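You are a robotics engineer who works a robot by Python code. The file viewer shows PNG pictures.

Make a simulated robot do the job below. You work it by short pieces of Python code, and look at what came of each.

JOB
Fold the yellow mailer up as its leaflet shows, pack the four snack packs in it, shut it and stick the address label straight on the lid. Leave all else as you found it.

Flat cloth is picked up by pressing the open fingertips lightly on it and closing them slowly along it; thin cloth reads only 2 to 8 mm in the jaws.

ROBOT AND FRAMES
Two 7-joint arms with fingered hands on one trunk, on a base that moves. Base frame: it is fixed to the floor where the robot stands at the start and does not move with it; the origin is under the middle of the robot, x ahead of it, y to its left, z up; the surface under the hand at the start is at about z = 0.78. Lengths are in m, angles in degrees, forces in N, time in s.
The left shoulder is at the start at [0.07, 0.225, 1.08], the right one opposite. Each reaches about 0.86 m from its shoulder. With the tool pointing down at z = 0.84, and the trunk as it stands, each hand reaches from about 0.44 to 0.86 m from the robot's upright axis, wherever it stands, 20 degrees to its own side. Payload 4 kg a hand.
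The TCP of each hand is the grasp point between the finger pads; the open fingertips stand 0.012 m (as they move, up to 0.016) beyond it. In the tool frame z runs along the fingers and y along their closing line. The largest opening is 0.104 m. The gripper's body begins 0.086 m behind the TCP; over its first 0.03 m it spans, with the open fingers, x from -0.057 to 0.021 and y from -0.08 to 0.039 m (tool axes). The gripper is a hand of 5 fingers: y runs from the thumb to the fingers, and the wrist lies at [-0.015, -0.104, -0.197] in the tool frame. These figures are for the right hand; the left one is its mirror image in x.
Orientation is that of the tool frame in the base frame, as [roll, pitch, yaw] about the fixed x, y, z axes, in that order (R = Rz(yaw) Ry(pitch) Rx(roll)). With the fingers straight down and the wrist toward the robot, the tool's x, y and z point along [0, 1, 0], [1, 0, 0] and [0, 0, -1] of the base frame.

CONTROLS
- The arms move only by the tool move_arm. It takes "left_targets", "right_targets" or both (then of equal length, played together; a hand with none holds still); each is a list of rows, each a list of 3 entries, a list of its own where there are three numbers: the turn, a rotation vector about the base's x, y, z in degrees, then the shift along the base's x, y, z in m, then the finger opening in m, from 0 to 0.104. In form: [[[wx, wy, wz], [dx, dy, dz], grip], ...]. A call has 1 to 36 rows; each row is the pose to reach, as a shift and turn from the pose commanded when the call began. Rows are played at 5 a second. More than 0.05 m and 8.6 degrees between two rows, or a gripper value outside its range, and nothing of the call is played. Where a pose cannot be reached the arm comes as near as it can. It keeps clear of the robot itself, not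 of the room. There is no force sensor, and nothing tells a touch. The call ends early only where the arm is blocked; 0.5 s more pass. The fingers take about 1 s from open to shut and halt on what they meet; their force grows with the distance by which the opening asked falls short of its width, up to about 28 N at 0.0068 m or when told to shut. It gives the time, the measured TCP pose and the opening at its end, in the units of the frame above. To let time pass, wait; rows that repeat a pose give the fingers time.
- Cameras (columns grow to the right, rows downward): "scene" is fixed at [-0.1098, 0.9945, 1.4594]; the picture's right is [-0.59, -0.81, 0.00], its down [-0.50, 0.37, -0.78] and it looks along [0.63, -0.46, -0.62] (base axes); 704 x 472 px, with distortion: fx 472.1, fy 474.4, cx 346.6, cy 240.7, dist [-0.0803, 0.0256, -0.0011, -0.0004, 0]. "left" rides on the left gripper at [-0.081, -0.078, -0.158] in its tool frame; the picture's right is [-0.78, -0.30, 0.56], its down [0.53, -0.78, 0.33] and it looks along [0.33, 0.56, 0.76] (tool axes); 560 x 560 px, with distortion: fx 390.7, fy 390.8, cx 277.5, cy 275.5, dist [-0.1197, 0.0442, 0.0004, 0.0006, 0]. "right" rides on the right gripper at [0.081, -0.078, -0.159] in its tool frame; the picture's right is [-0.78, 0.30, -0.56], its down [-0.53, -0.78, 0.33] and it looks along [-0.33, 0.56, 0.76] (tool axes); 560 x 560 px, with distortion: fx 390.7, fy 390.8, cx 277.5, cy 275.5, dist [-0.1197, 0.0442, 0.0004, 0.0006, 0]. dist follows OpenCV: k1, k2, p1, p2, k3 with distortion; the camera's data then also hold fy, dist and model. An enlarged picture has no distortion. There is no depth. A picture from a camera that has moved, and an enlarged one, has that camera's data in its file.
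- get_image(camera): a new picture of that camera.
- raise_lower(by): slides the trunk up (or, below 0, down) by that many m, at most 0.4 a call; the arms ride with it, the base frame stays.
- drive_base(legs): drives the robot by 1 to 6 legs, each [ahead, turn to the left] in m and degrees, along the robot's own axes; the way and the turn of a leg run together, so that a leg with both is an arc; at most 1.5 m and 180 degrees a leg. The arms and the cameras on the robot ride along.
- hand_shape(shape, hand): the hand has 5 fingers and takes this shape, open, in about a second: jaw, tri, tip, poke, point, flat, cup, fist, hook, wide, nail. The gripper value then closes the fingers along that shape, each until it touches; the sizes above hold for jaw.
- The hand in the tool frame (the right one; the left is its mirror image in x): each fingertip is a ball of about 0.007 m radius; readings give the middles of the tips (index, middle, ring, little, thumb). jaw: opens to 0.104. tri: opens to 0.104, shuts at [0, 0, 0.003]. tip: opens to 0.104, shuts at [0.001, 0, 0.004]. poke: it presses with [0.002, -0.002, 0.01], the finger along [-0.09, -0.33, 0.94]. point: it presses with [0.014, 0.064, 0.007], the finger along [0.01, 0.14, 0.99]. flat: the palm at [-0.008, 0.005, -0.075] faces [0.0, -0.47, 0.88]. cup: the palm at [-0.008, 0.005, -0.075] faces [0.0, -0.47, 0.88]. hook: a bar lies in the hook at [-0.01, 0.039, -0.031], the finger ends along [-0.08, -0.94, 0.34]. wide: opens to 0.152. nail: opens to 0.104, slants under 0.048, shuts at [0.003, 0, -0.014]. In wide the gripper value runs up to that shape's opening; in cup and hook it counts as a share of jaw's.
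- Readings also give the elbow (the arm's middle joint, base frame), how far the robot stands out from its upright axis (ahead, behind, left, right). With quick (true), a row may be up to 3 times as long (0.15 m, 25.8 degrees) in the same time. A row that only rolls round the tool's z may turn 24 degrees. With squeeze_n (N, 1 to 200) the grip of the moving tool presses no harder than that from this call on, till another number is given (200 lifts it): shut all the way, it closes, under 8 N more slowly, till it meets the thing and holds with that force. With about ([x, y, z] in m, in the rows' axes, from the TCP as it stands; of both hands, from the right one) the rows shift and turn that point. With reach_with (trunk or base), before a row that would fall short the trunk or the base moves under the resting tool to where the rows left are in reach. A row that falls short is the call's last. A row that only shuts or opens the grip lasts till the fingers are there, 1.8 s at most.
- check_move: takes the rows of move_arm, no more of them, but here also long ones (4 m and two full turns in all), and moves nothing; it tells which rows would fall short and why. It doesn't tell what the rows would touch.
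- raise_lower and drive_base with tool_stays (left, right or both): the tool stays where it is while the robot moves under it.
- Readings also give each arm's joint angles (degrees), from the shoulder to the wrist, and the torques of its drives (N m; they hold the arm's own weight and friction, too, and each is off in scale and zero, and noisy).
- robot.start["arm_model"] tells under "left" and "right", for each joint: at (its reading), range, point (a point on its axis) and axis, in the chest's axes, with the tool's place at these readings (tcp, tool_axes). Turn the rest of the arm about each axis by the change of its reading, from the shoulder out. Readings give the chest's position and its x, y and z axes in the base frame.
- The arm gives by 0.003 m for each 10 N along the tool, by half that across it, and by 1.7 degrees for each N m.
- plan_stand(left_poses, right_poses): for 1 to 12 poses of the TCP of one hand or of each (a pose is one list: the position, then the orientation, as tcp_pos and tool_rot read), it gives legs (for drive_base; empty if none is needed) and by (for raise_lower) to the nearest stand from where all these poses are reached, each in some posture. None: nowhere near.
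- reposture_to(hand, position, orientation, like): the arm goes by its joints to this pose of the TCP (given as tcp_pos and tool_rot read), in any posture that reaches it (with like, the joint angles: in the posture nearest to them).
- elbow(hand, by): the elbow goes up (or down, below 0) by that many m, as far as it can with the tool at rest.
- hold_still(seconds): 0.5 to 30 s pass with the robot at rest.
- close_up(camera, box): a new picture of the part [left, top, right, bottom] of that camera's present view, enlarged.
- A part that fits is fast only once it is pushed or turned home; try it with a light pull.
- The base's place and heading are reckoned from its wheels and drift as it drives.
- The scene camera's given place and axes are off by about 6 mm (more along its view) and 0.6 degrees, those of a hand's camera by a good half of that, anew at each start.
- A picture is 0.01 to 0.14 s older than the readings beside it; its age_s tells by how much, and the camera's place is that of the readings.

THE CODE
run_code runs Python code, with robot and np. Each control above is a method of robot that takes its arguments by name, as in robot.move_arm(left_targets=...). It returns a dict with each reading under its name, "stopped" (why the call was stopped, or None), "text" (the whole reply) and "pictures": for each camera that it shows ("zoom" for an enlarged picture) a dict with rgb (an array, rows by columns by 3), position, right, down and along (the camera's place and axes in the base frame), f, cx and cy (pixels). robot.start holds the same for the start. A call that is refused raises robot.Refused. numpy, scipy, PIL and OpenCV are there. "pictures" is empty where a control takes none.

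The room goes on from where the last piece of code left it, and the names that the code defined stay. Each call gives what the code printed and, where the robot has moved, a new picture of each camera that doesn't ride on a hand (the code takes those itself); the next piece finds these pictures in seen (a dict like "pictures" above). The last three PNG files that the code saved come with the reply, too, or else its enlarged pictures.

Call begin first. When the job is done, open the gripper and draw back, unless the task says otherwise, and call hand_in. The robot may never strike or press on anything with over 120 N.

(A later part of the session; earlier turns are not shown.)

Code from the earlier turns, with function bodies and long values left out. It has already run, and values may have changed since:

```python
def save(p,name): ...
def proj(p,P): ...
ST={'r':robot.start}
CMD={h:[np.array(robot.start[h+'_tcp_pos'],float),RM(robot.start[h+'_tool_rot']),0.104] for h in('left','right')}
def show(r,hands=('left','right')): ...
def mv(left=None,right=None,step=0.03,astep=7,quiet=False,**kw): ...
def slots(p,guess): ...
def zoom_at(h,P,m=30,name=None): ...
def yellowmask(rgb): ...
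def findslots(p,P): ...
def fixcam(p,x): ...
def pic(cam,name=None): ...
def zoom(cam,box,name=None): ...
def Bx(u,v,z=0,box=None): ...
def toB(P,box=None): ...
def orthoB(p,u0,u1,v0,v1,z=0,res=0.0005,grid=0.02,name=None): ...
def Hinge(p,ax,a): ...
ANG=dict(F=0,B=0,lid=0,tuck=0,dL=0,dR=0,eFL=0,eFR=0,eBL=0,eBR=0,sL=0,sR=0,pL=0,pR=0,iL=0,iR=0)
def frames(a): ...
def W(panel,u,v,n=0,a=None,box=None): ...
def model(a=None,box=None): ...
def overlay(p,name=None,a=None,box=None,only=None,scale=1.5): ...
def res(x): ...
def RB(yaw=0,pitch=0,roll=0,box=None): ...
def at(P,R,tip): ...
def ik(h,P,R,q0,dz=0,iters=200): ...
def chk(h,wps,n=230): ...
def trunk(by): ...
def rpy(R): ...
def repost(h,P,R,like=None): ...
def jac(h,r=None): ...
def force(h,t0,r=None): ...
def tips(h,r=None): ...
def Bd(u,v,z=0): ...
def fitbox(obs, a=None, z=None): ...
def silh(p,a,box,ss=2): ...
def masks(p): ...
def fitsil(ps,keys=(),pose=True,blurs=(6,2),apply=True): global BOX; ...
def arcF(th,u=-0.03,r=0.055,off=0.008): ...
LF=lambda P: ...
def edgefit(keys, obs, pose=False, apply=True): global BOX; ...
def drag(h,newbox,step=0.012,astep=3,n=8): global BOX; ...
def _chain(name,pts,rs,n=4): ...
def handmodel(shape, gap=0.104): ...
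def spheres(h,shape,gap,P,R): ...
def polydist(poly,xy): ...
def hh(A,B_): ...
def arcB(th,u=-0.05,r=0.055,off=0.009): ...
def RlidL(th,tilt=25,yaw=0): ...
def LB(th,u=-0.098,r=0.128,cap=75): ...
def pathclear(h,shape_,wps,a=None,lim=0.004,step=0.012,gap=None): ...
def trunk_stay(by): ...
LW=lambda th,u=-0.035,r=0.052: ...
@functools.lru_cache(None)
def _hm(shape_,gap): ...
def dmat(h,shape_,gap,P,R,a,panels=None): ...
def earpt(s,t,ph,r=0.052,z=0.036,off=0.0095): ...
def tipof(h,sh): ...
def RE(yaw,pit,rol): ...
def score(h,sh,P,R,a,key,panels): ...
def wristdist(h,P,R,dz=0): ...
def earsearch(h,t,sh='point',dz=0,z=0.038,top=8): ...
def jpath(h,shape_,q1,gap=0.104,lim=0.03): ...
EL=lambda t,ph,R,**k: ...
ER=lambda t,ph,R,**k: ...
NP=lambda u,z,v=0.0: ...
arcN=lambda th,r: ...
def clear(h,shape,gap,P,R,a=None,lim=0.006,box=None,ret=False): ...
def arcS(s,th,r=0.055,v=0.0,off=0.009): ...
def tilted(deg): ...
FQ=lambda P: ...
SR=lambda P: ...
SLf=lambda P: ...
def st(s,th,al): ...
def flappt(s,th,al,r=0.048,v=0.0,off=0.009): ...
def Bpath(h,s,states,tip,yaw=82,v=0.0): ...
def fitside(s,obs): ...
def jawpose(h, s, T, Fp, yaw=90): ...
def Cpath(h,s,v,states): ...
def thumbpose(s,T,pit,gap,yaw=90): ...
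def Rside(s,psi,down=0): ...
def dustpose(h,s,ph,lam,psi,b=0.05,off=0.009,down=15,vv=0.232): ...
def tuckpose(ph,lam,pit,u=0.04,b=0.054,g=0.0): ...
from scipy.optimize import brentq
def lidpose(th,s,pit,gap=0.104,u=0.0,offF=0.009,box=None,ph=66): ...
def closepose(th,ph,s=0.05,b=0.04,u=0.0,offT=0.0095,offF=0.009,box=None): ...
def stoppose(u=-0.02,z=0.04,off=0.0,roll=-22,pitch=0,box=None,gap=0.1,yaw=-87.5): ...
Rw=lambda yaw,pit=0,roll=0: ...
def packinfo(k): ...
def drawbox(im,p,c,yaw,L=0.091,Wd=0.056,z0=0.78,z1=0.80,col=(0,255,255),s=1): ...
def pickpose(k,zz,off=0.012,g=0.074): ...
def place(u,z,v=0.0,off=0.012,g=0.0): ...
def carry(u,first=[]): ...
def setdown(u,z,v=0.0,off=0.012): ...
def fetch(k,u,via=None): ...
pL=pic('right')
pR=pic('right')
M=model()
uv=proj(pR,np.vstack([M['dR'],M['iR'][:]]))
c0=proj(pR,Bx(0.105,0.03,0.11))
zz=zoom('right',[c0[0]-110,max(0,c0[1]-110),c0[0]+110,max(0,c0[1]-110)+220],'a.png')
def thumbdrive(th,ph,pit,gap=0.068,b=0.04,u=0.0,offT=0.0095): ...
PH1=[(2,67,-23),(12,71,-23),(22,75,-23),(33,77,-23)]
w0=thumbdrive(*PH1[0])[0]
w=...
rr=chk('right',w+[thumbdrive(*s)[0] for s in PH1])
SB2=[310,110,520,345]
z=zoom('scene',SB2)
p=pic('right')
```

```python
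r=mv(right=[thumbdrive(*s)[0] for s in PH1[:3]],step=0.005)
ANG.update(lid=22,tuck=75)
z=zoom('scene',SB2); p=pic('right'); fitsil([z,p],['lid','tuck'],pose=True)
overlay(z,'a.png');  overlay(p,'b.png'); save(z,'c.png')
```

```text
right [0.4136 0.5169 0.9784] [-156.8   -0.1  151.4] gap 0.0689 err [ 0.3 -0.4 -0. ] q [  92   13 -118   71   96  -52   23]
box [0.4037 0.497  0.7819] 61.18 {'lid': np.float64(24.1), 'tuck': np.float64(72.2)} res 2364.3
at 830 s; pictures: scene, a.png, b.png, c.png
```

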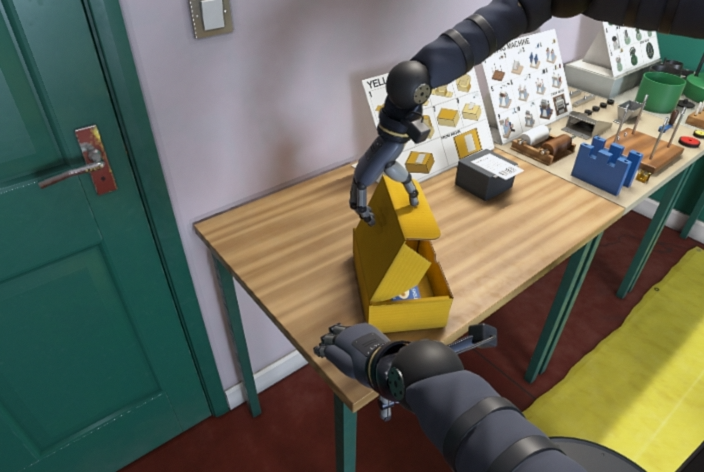

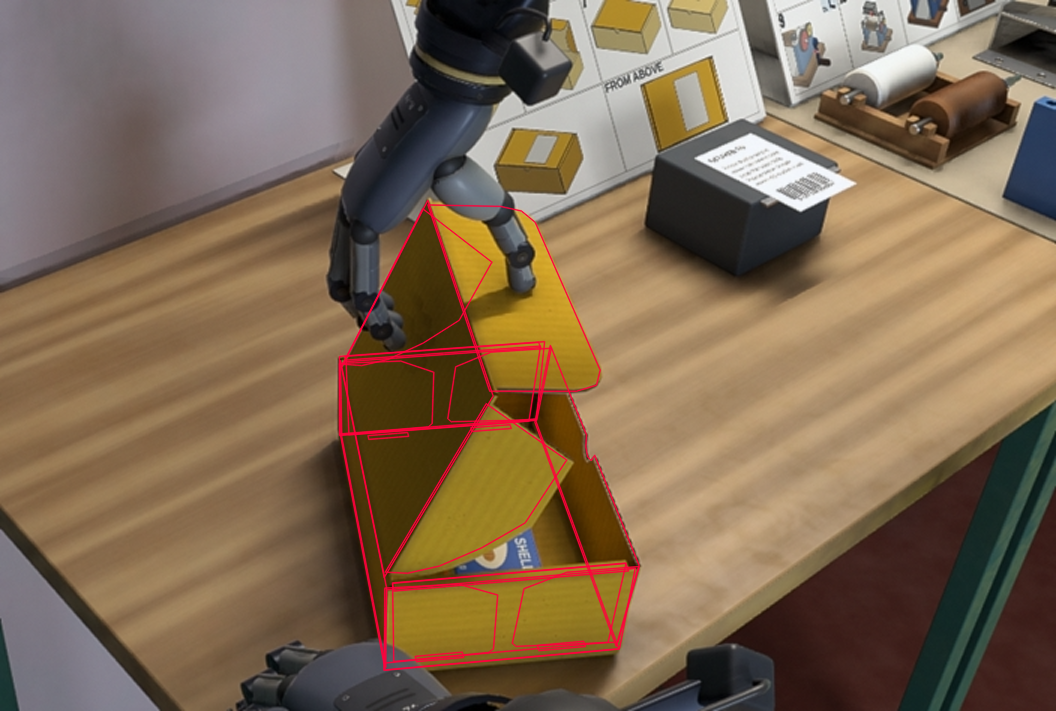

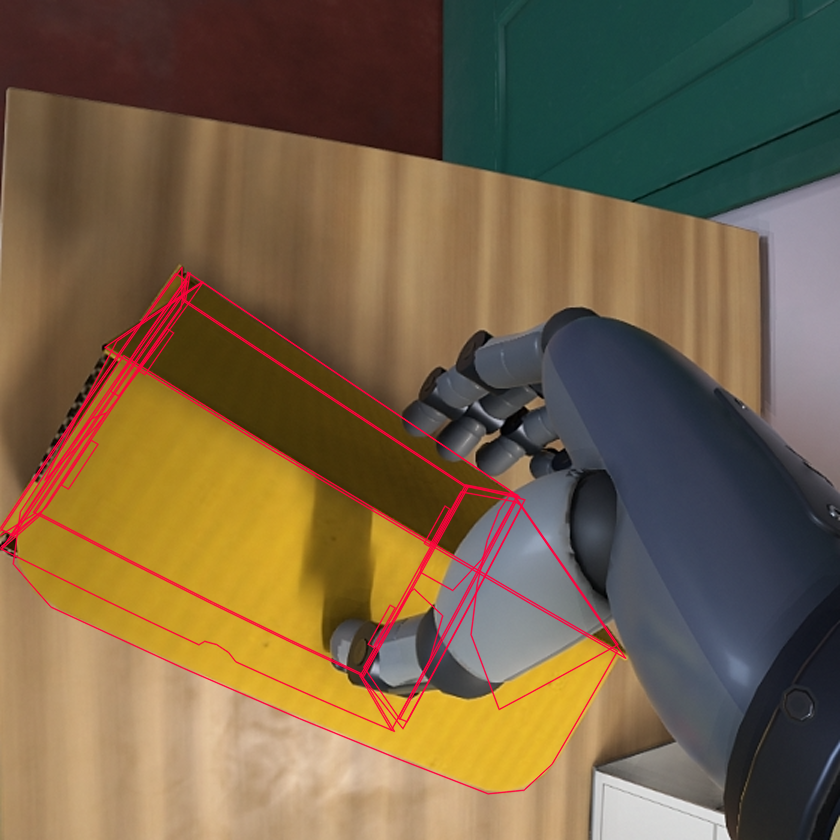

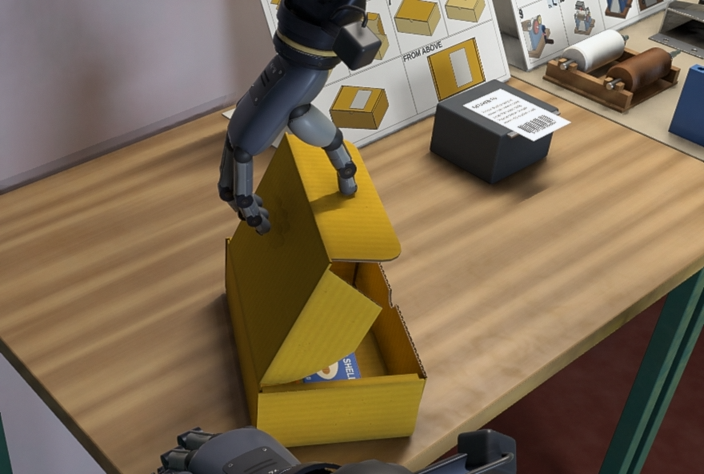

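```python
r=mv(right=[thumbdrive(*s)[0] for s in [(33,77,-23),(38,78,-19),(45,80,-11)]],step=0.005,astep=3)
ANG.update(lid=45,tuck=80)
z=zoom('scene',SB2); p=pic('right'); fitsil([z,p],['lid','tuck'],pose=True)
overlay(z,'a.png');  overlay(p,'b.png'); save(z,'c.png')
```

```text
right [0.3919 0.4773 0.9363] [-168.8   -0.1  151. ] gap 0.0706 err [-1.6 -1.2 -0.1] q [  93   23 -126   91   70  -36   48]
box [0.4031 0.4974 0.7819] 61.22 {'lid': np.float64(47.0), 'tuck': np.float64(75.7)} res 833.9
at 834 s; pictures: scene, a.png, b.png, c.png
```

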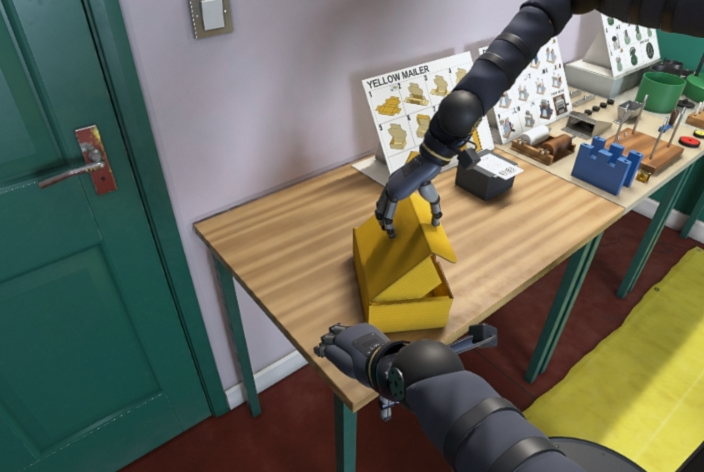

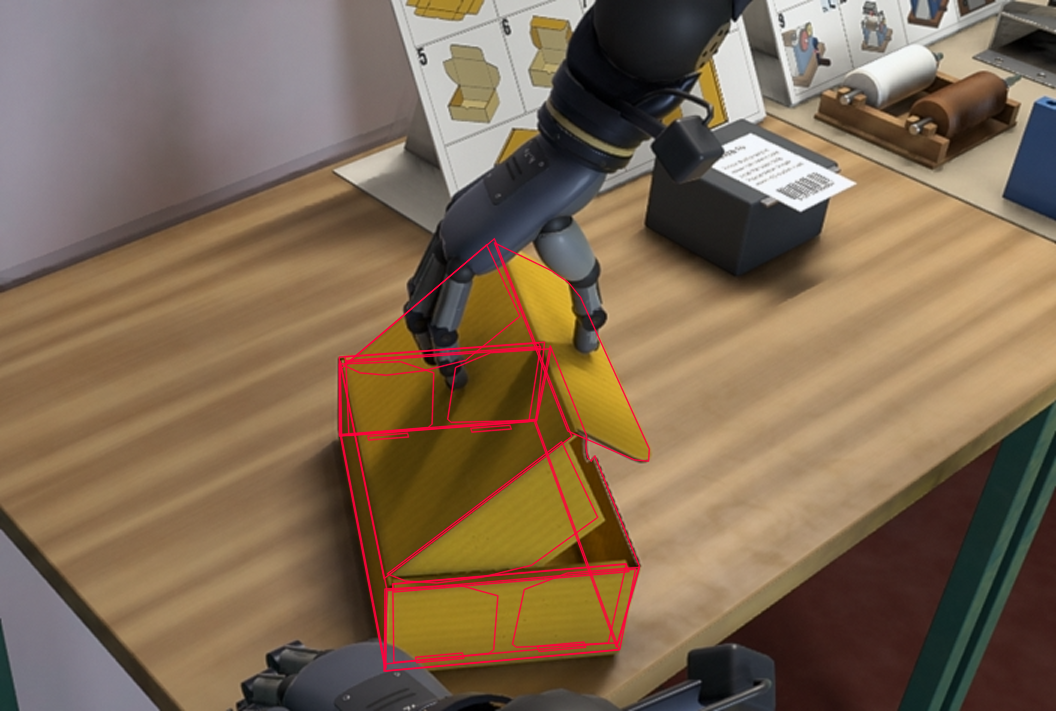

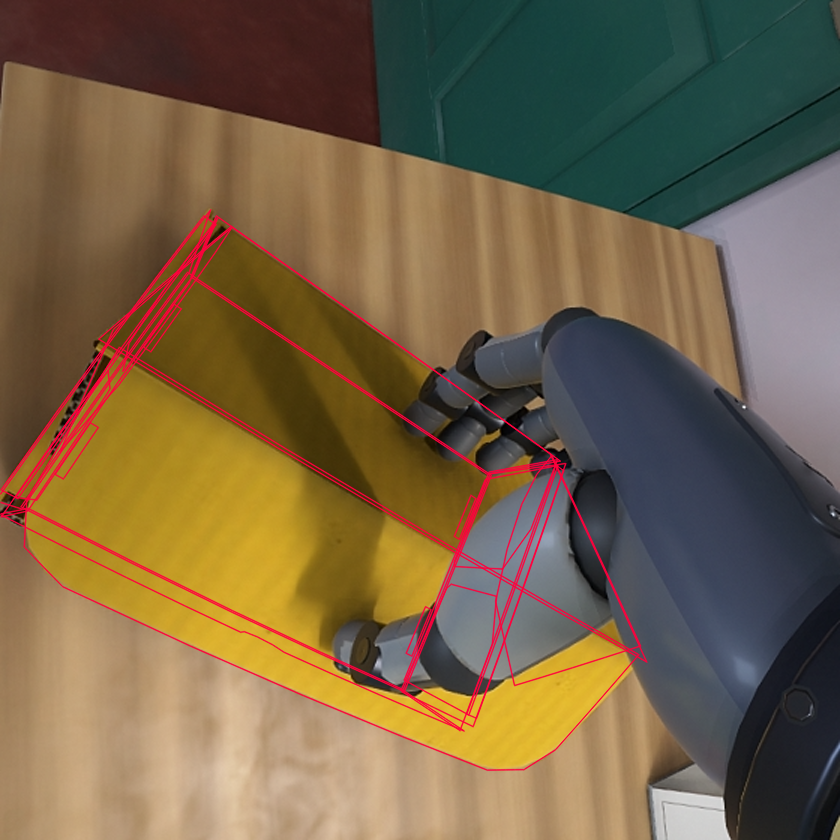

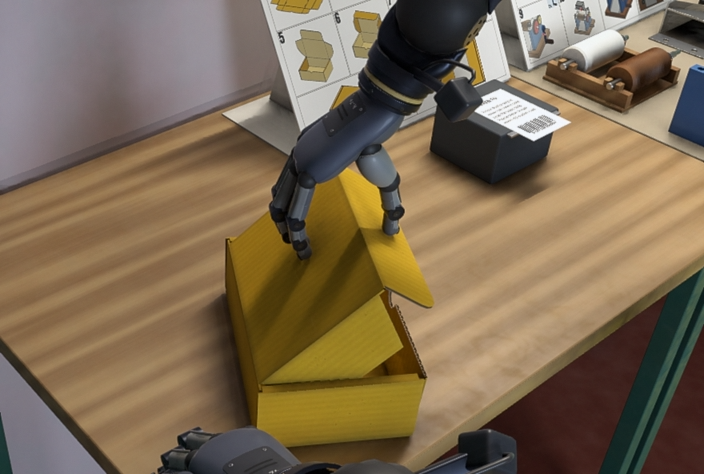

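```python
S=stoppose(u=-0.015,off=0.0005)
S1=stoppose(u=-0.015,off=0.02,z=0.05); S2=stoppose(u=-0.05,off=0.06,z=0.10)
w=[(np.array([0.24,0.72,0.92]),Rw(-20,5,-10),0.1),S2,S1]
pathclear('left','jaw',w,lim=0.01); rr=chk('left',w+[S])
print([hh(('jaw',0.1,x[0],x[1]),('jaw',0.068,*CMD['right'][:2])) for x in w+[S]])
if 'every row' in rr['text']: r=mv(left=w,step=0.025); print(r['left_elbow'])
T=tips('left'); print(np.round([toB(t) for t in T],4))
z=zoom('scene',SB2,'a.png'); p=pic('left'); overlay(p,'b.png')
```

```text
left path 30 clear
left left hand would fall short: row 2, 3, 4 (row 2: the arm is stretched; short by 0.004 m and 0.0 degrees; the last pose is in reach with the trunk moved by -0.15 m; with reach_with the robot looks for a place from which the rows are
['index2/index1 189', 'index1/middle1 112', 'cam/index0 71', 'cam/index0 60']
[[-0.2413  0.1328  0.1258]
 [-0.2469  0.1486  0.1242]
 [-0.2525  0.1635  0.1296]
 [-0.265   0.1751  0.1471]
 [-0.3482  0.0916  0.1069]]
at 834 s; pictures: scene, a.png, b.png
```

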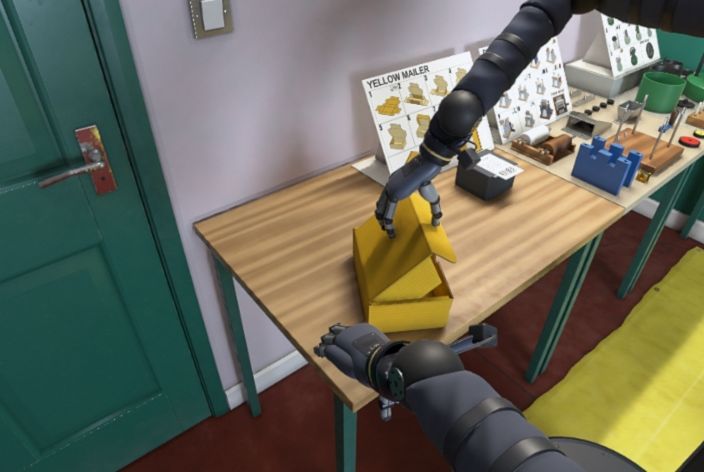

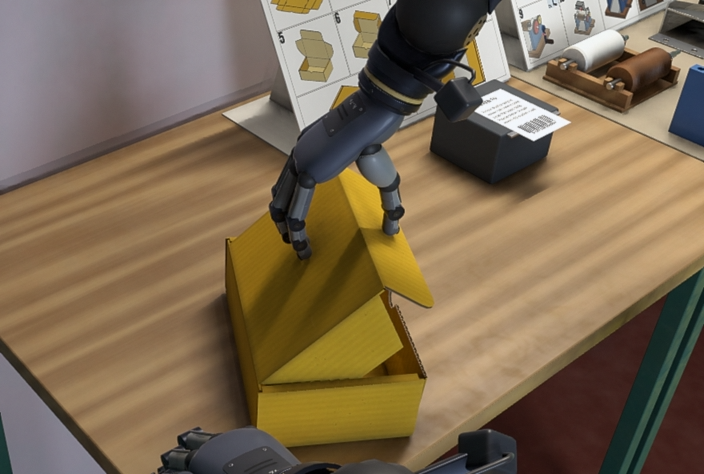

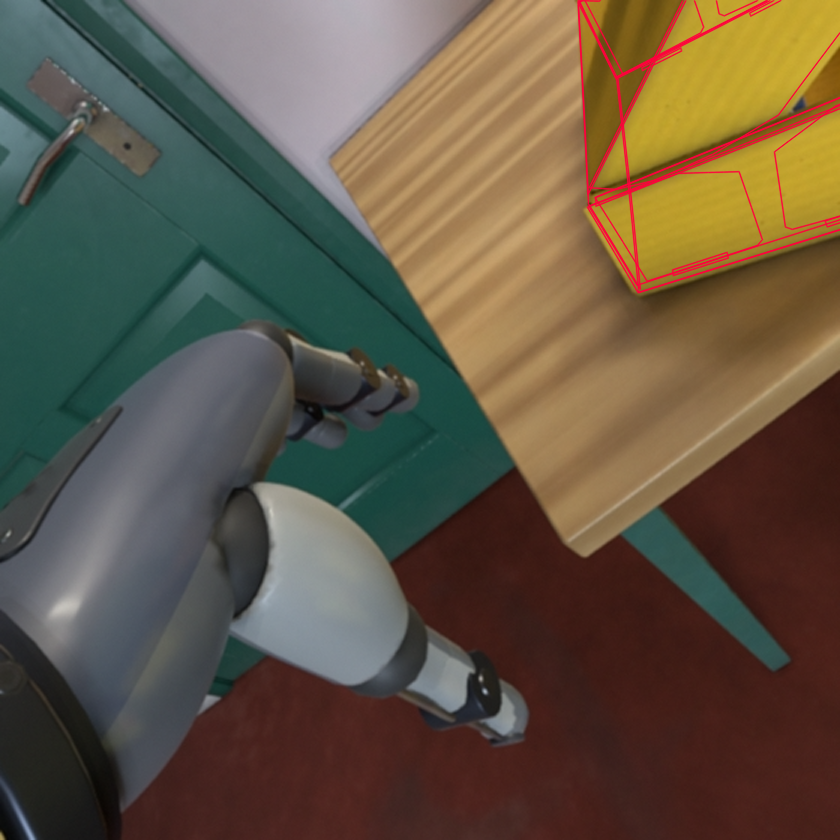

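```python
ql=np.array(ST['r']['left_joint angles'])
for dz in (0,-0.05,-0.08):
  for u,pit,roll in [(-0.015,0,-22),(-0.03,15,-18),(-0.03,20,-15)]:
    S=stoppose(u=u,pitch=pit,roll=roll,off=0.0005); q,e=ik('left',S[0],S[1],np.array([50,15,-58,50,80,-50,-30.]),dz=dz)
    n,X,rr_=spheres('left','jaw',0.1,S[0],S[1])
    print(dz,u,pit,roll,np.round(q),round(e,1),clear('left','jaw',0.1,S[0],S[1],lim=0.012),np.round(toB(X[n.index('indexT')]),4),np.round(toB(X[n.index('thumbT')]),4))
```

```text
0 -0.015 0 -22 [ 58.  -4. -48.   7.  91. -55. -60.] 5.3 indexT-B:-0 thumbT-B:-0 index1-lid:9 thumb1-lid:9 [0.0421 0.083  0.0402] [-0.0721  0.084   0.0389]
0 -0.03 15 -18 [ 44.   9. -43.  36.  96. -49. -64.] 0.0 indexT-B:-1 thumbT-B:0 index2-lid:3 thumb1-lid:9 [0.0251 0.0829 0.0547] [-0.0849  0.0842  0.0244]
0 -0.03 20 -15 [ 40.  10. -41.  41.  97. -46. -69.] 0.0 indexT-B:-1 thumbT-B:0 index2-lid:1 thumb1-lid:7 [0.0237 0.0829 0.0593] [-0.0834  0.0843  0.0198]
-0.05 -0.015 0 -22 [ 55.   6. -53.  32.  88. -59. -42.] 0.0 indexT-B:-0 thumbT-B:-0 index1-lid:9 thumb1-lid:9 [0.0421 0.083  0.0402] [-0.0721  0.084   0.0389]
-0.05 -0.03 15 -18 [ 44.  15. -47.  51.  93. -49. -50.] 0.0 indexT-B:-1 thumbT-B:0 index2-lid:3 thumb1-lid:9 [0.0251 0.0829 0.0547] [-0.0849  0.0842  0.0244]
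-0.05 -0.03 20 -15 [ 40.  16. -45.  55.  94. -45. -55.] 0.0 indexT-B:-1 thumbT-B:0 index2-lid:1 thumb1-lid:7 [0.0237 0.0829 0.0593] [-0.0834  0.0843  0.0198]
-0.08 -0.015 0 -22 [ 56.   9. -55.  40.  87. -60. -35.] 0.0 indexT-B:-0 thumbT-B:-0 index1-lid:9 thumb1-lid:9 [0.0421 0.083  0.0402] [-0.0721  0.084   0.0389]
-0.08 -0.03 15 -18 [ 45.  18. -49.  57.  91. -50. -44.] 0.0 indexT-B:-1 thumbT-B:0 index2-lid:3 thumb1-lid:9 [0.0251 0.0829 0.0547] [-0.0849  0.0842  0.0244]
-0.08 -0.03 20 -15 [ 41.  19. -47.  61.  92. -45. -48.] 0.0 indexT-B:-1 thumbT-B:0 index2-lid:1 thumb1-lid:7 [0.0237 0.0829 0.0593] [-0.0834  0.0843  0.0198]
at 834 s; pictures: none, as the robot has not moved
```

```python
kw=dict(u=-0.025,pitch=15,roll=-18)
S=stoppose(off=0.001,**kw); S1=stoppose(off=0.015,z=0.043,**kw); S2=stoppose(u=-0.07,pitch=15,roll=-15,off=0.045,z=0.08)
w=[(np.array([0.26,0.70,0.91]),Rw(-20,12,-10),0.1),S2,S1]
pathclear('left','jaw',w,lim=0.01); rr=chk('left',w+[S])
print([hh(('jaw',0.1,x[0],x[1]),('jaw',0.068,*CMD['right'][:2])) for x in w+[S]])
if 'every row' in rr['text']: r=mv(left=w,step=0.025); print(r['left_elbow'])
T=tips('left'); print(np.round([toB(t) for t in T],4))
z=zoom('scene',SB2,'a.png'); p=pic('left'); overlay(p,'b.png')
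```

```text
left path 27 clear
left every row is in reach
['index2/index1 164', 'index1/index1 96', 'index0/index2 78', 'index0/index2 66']
left [0.4285 0.5984 0.8272] [164.1  17.   58.6] gap 0.0941 err [-1.2 -0.7  0.4] q [ 49   7 -52  25 108 -49 -72]
[0.0616, 0.661, 1.1125]
[[ 0.0297  0.097   0.0593]
 [ 0.0305  0.1118  0.0532]
 [ 0.03    0.13    0.0524]
 [ 0.025   0.1498  0.0649]
 [-0.081   0.0971  0.0288]]
at 837 s; pictures: scene, a.png, b.png
```

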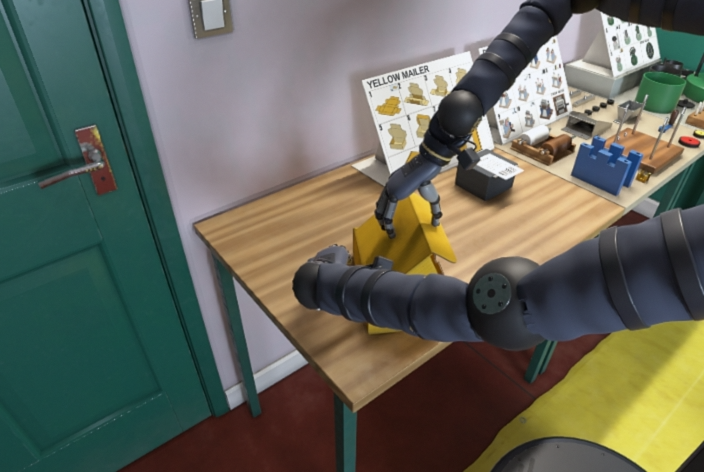

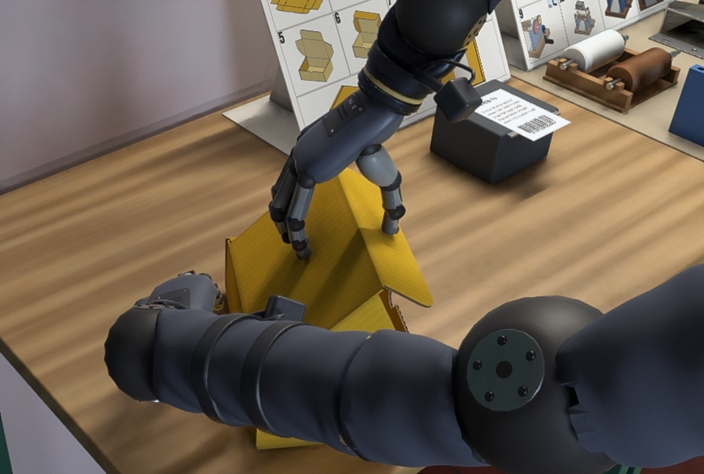

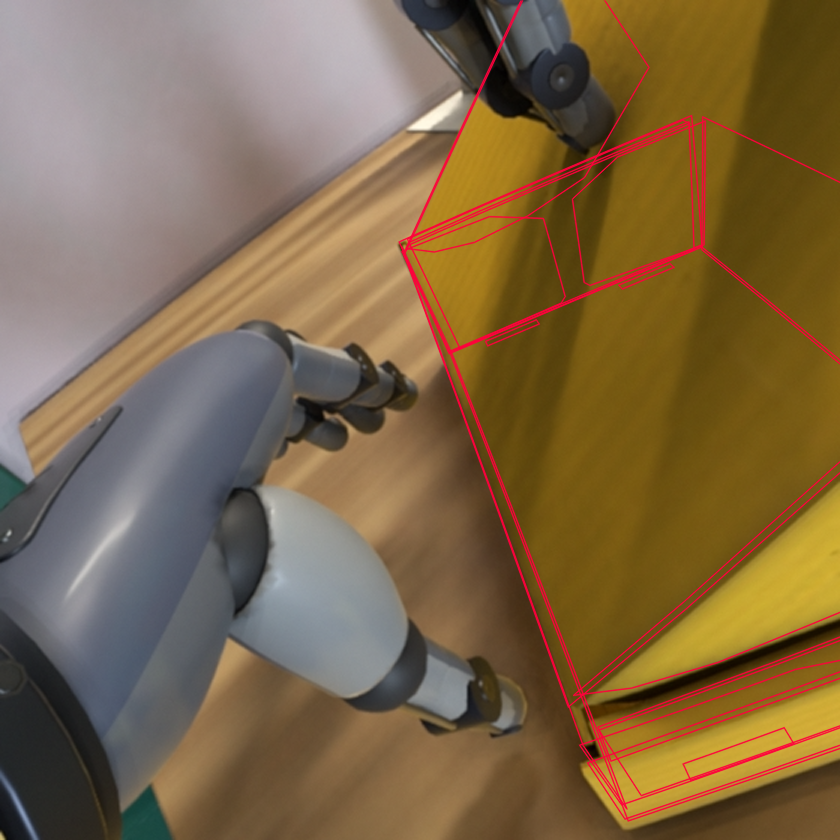

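```python
r=mv(left=[S],step=0.005)
def td2(th,ph,b=0.035,gap=0.068,offF=0.0095,offT=0.0095):
    a=dict(ANG,lid=th,tuck=ph); T=W('tuck',0,0.291+b,-offT,a=a); D=gap+0.0148+0.001
    s=brentq(lambda s:np.linalg.norm(W('lid',0,0.291-s,-offF,a=a)-T)-D,0.015,0.14); d=toB(W('lid',0,0.291-s,-offF,a=a))-toB(T)
    pit=np.degrees(np.arctan2(d[2],d[1]))+1
    return thumbdrive(th,ph,pit,gap,b,0,offT)[0],a,pit,s
for s in [(47,76),(49,84),(51,92),(54,102),(57,105),(63,105),(70,105)]:
    w_,a,pit,s_=td2(*s); print(s,np.round(toB(w_[0]),4),round(pit,1),round(s_,3),clear('right','jaw',0.068,w_[0],w_[1],a=a))
print(np.round(toB(CMD['right'][0]),4))
w=[td2(49,84)[0],td2(51,92)[0]]
r=mv(right=w,step=0.003,astep=2,squeeze_n=200)
ANG.update(lid=51,tuck=91)
z=zoom('scene',SB2); p=pic('right'); p2=pic('left'); fitsil([z,p,p2],['lid','tuck'],pose=True,apply=False)
overlay(z,'a.png');  overlay(p,'b.png'); overlay(p2,'c.png')
```

```text
left [0.4199 0.5877 0.8227] [164.2  17.   58.7] gap 0.0941 err [-3.1  0.8 -1.1] q [ 47   9 -53  32 106 -47 -68]
(47, 76) [ 0.     -0.0213  0.1527] -14.1 0.056 thumbT-tuck:-1 indexT-lid:-0 middleT-lid:-0 ringT-lid:3
(49, 84) [ 0.     -0.0219  0.1458] -10.4 0.06 thumbT-tuck:-1 indexT-lid:-0 middleT-lid:-0 ringT-lid:3
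(51, 92) [-0.     -0.0216  0.139 ] -7.3 0.064 thumbT-tuck:-1 indexT-lid:-0 middleT-lid:-0 ringT-lid:3
(54, 102) [-0.     -0.0204  0.1299] -3.7 0.07 thumbT-tuck:-1 indexT-lid:-0 middleT-lid:-0 ringT-lid:3
(57, 105) [-0.     -0.0218  0.1237] -0.7 0.072 thumbT-tuck:-1 indexT-lid:-0 middleT-lid:-0 ringT-lid:3 thumb1-lid:6
(63, 105) [ 0.     -0.0268  0.1132] 5.3 0.072 thumbT-tuck:-1 indexT-lid:-0 middleT-lid:-0 ringT-lid:3 thumb1-lid:6
(70, 105) [-0.     -0.0311  0.1004] 12.3 0.072 thumbT-tuck:-1 indexT-lid:-0 middleT-lid:-0 ringT-lid:3 thumb1-lid:6
[ 0.0007 -0.0212  0.1545]
right [0.3908 0.4791 0.9199] [-172.8    0.1  151.1] gap 0.0657 err [-1.9  0.6 -1. ] q [  89   24 -124   92   58  -34   56]
box [0.4027 0.4967 0.7819] 61.1 {'lid': np.float64(51.5), 'tuck': np.float64(88.9)} res 1043.6
at 842 s; pictures: scene, a.png, b.png, c.png
```

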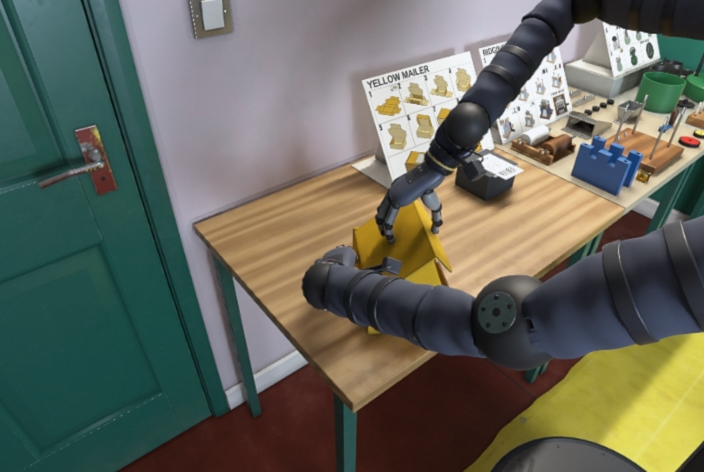

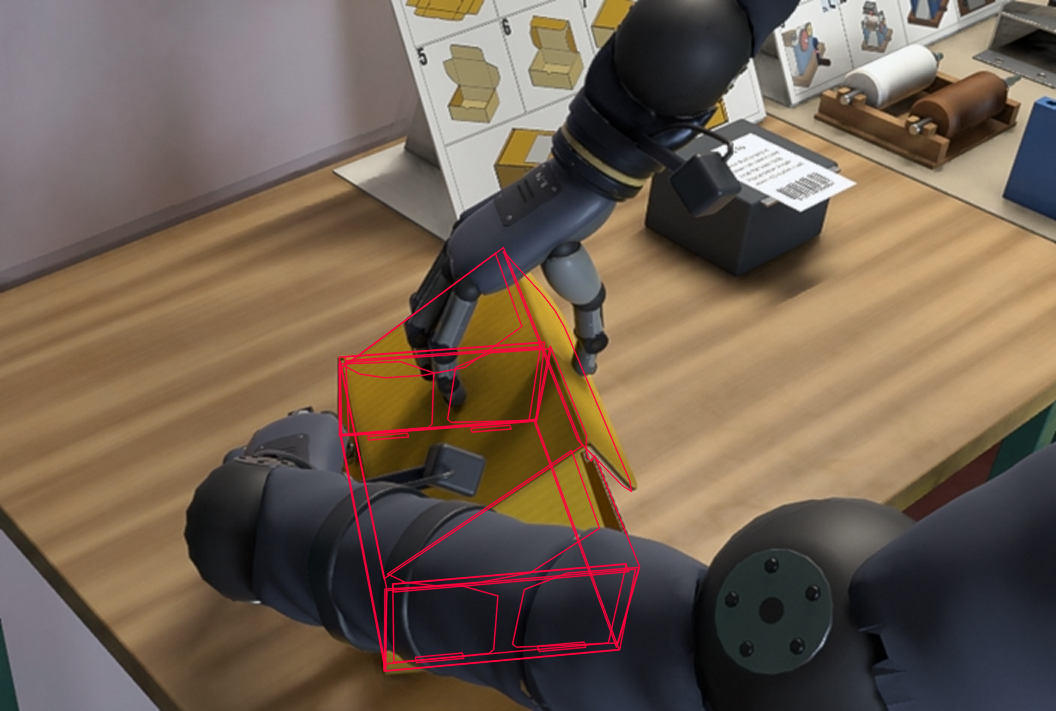

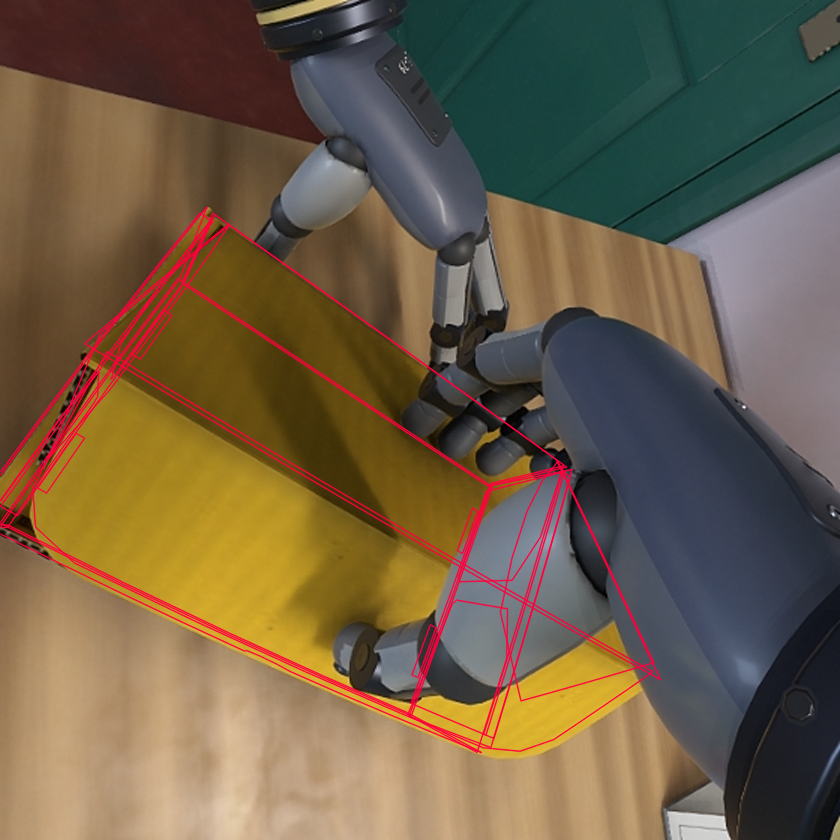

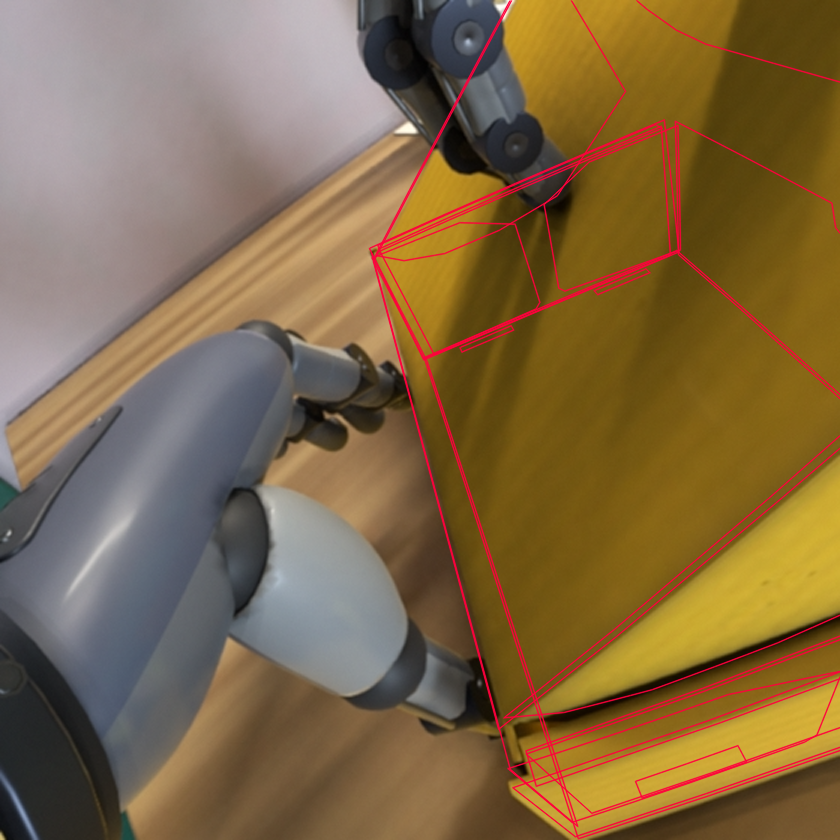

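```python
w=[td2(54,102)[0],td2(57,106)[0]]
r=mv(right=w,step=0.003,astep=2); show(r,['left'])
ANG.update(lid=57,tuck=103)
z=zoom('scene',[400,200,480,300]); p=pic('right'); p2=pic('left')
overlay(z,'a.png',only=['tuck','F','lid']);  overlay(p,'b.png',only=['tuck','F','lid','base']); save(z,'c.png')
```

```text
right [0.3913 0.4777 0.9057] [-179.2    0.4  151.3] gap 0.0679 err [-1.5 -1.   0.4] q [  83   29 -120   94   40  -33   64]
left [0.4198 0.5881 0.8225] [164.1  17.4  58.7] gap 0.0913 err [-3.2  1.2 -1.3] q [ 47   9 -52  31 107 -47 -68]
at 845 s; pictures: scene, a.png, b.png, c.png
```

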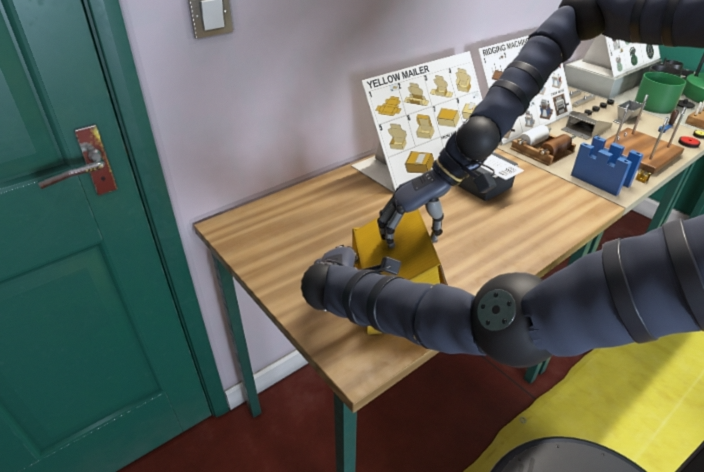

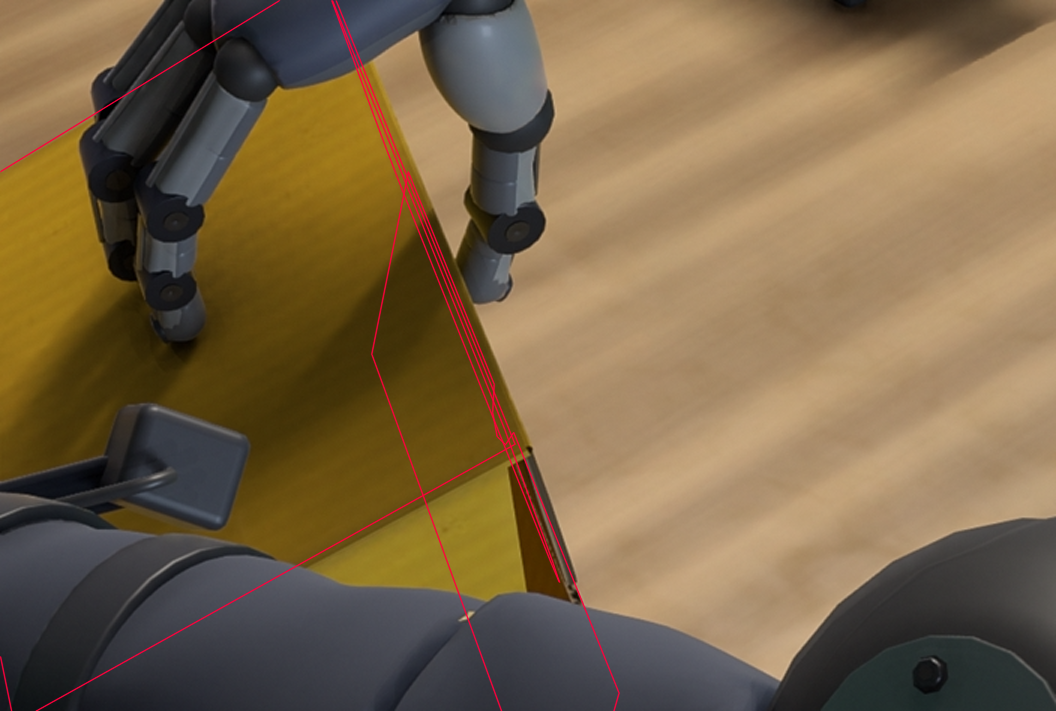

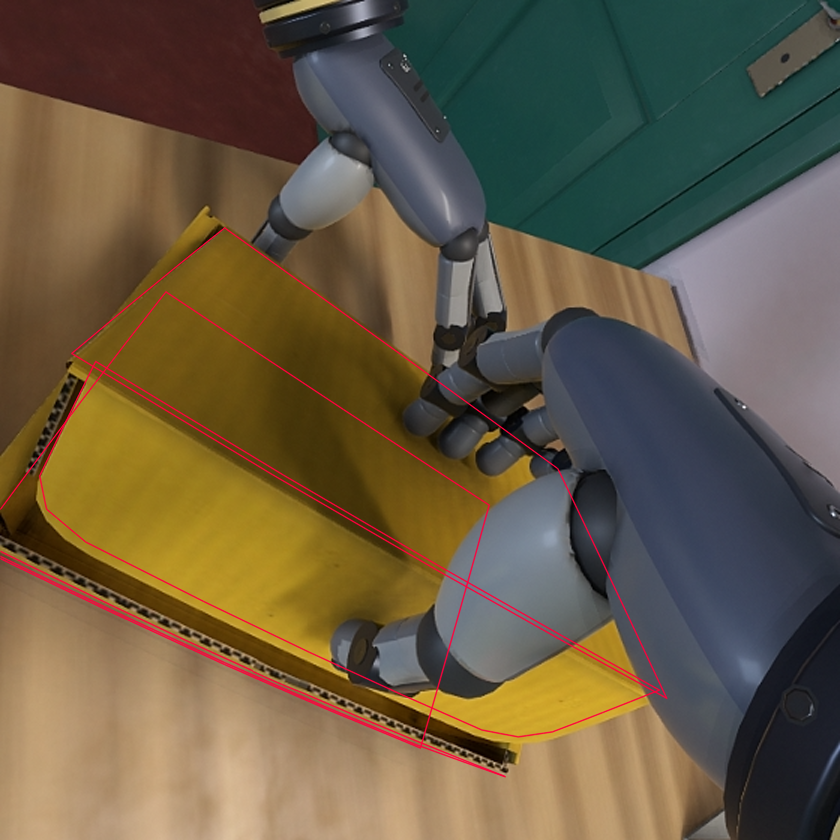

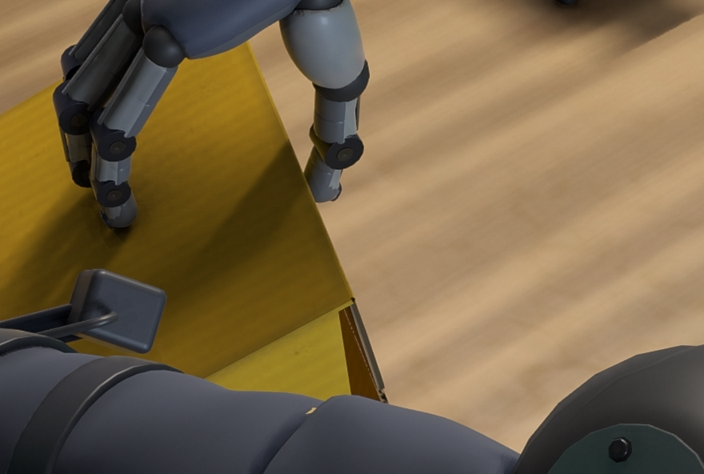

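```python
w=[td2(61,107)[0],td2(65,106)[0],td2(68,104)[0]]
r=mv(right=w,step=0.003,astep=2); show(r,['left'])
ANG.update(lid=70,tuck=101)
z=zoom('scene',[400,200,480,300]); p=pic('right'); p2=pic('left')
overlay(z,'a.png',only=['tuck','F','lid']);  overlay(p,'b.png',only=['tuck','F','lid','base']); overlay(p2,'c.png',only=['tuck','F','lid','base'])
```

```text
right [0.388  0.4702 0.8863] [169.9   0.1 151.4] gap 0.0703 err [-0.3 -0.4  0. ] q [  68   36 -110   98   13  -32   74]
left [0.4212 0.5868 0.8248] [164.   17.4  58.7] gap 0.0914 err [-1.8 -0.1  1. ] q [ 47   9 -52  32 107 -47 -68]
at 849 s; pictures: scene, a.png, b.png, c.png
```

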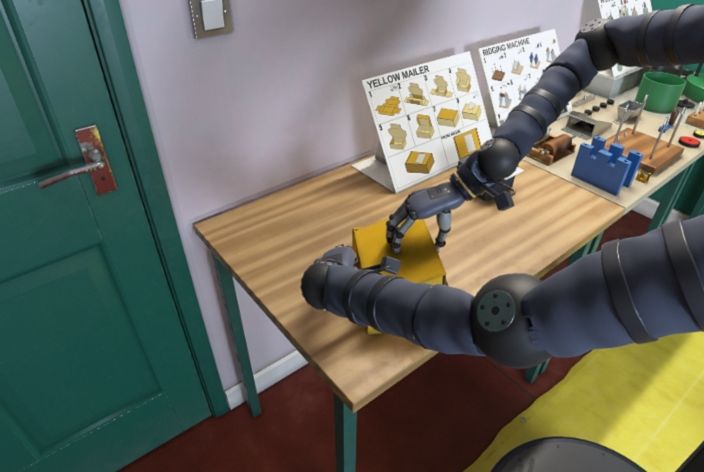

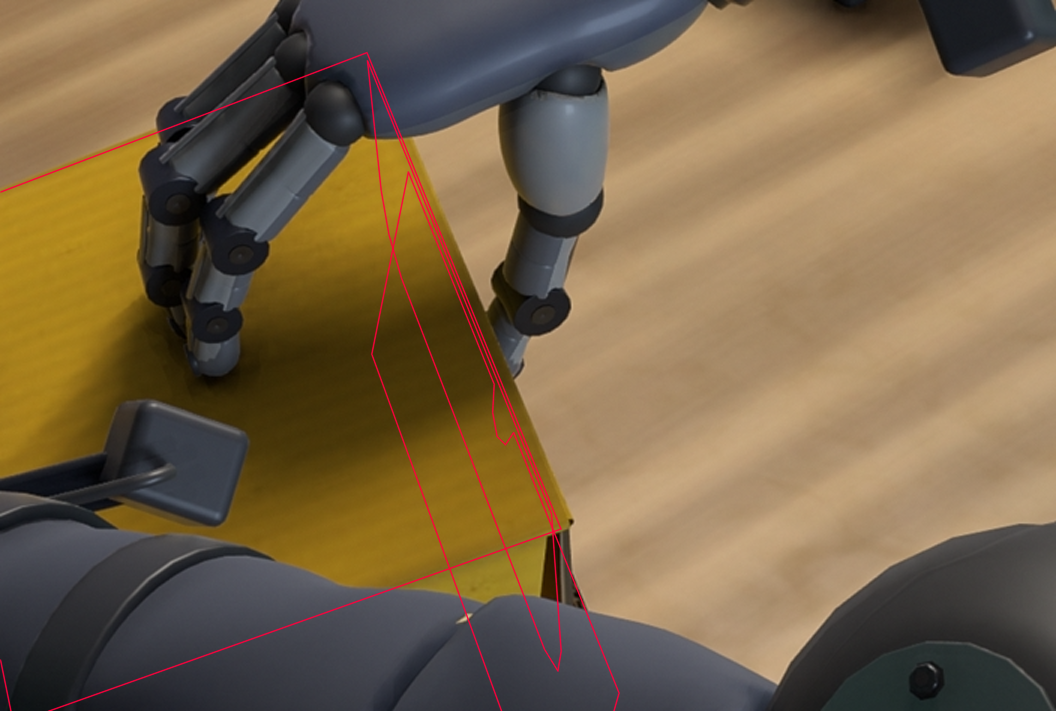

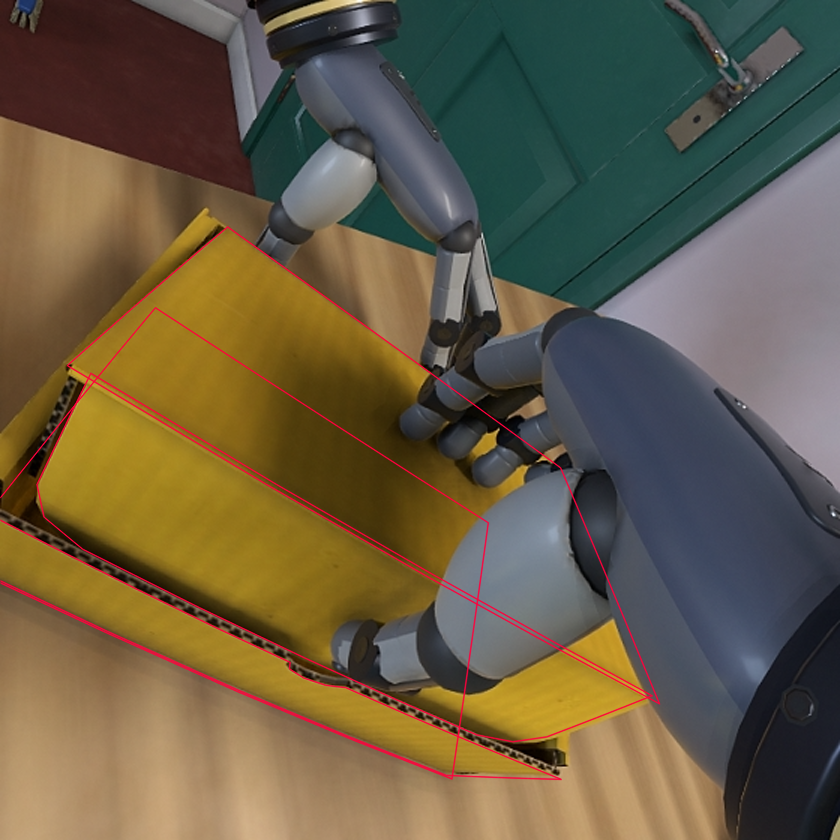

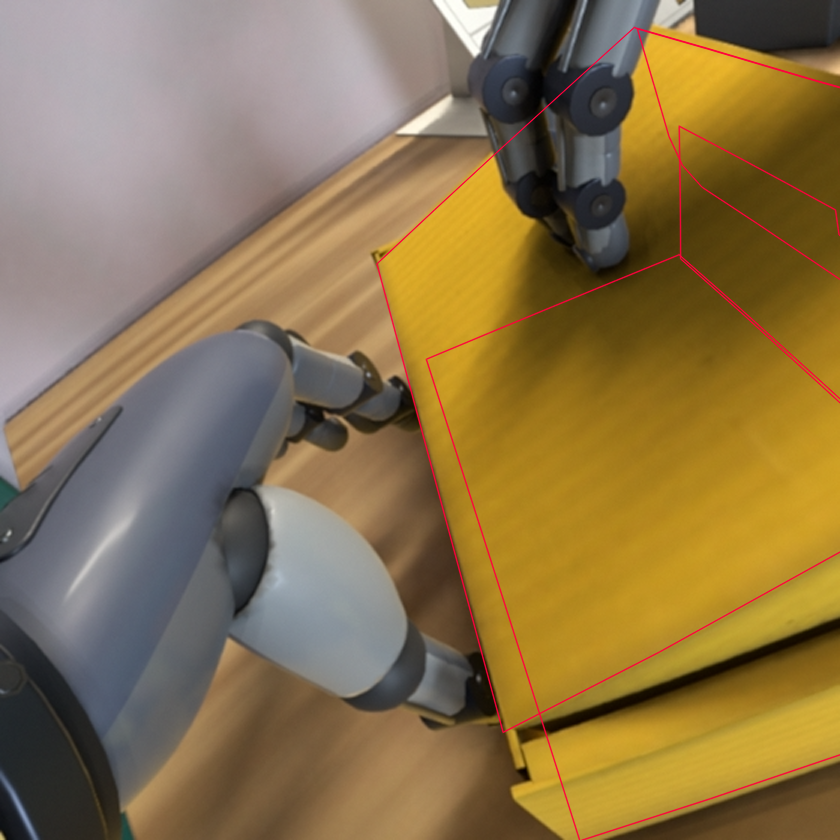

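```python
P,R,g=CMD['right']; F=P+R.apply([0,g/2+0.007,0.004]); print(np.round(toB(F),4))
def fpose(F,pit,gap): R=RB(0,pit); return (at(F,R,[0,gap/2+0.007,0.004]),R,gap)
w=[fpose(F-[0,0,0.0005*i],10-i*1.0,g_) for i,g_ in enumerate([0.072,0.076,0.080,0.085,0.09,0.096,0.104],0)]
r=mv(right=w,step=0.01)
p=pic('right','a.png')
Fl=lambda th,s=0.07,off=0.009: W('lid',0,0.291-s,-off,a=dict(ANG,lid=th))
print(np.round(toB(Fl(70)),4),np.round(toB(Fl(91)),4))
r=mv(right=[fpose(Fl(75),4,0.104),fpose(Fl(82),4,0.104)],step=0.003)
ANG.update(lid=81,tuck=94)
p=pic('right'); overlay(p,'b.png',only=['tuck','F','lid','base']); p2=pic('left');overlay(p2,'c.png',only=['tuck','F','lid','base'])
```

```text
[0.     0.0104 0.1078]
right [0.3786 0.4541 0.887 ] [176.1  -0.3 151.3] gap 0.1038 err [-1.  -0.6  0.5] q [  75   35 -116   99   23  -33   72]
[-0.      0.0091  0.1055] [-0.      0.0013  0.0794]
right [0.376  0.4488 0.8729] [175.8  -0.2 151.3] gap 0.1025 err [-0.3  0.2  0.2] q [  72   36 -115   99   20  -33   73]
at 855 s; pictures: scene, a.png, b.png, c.png
```

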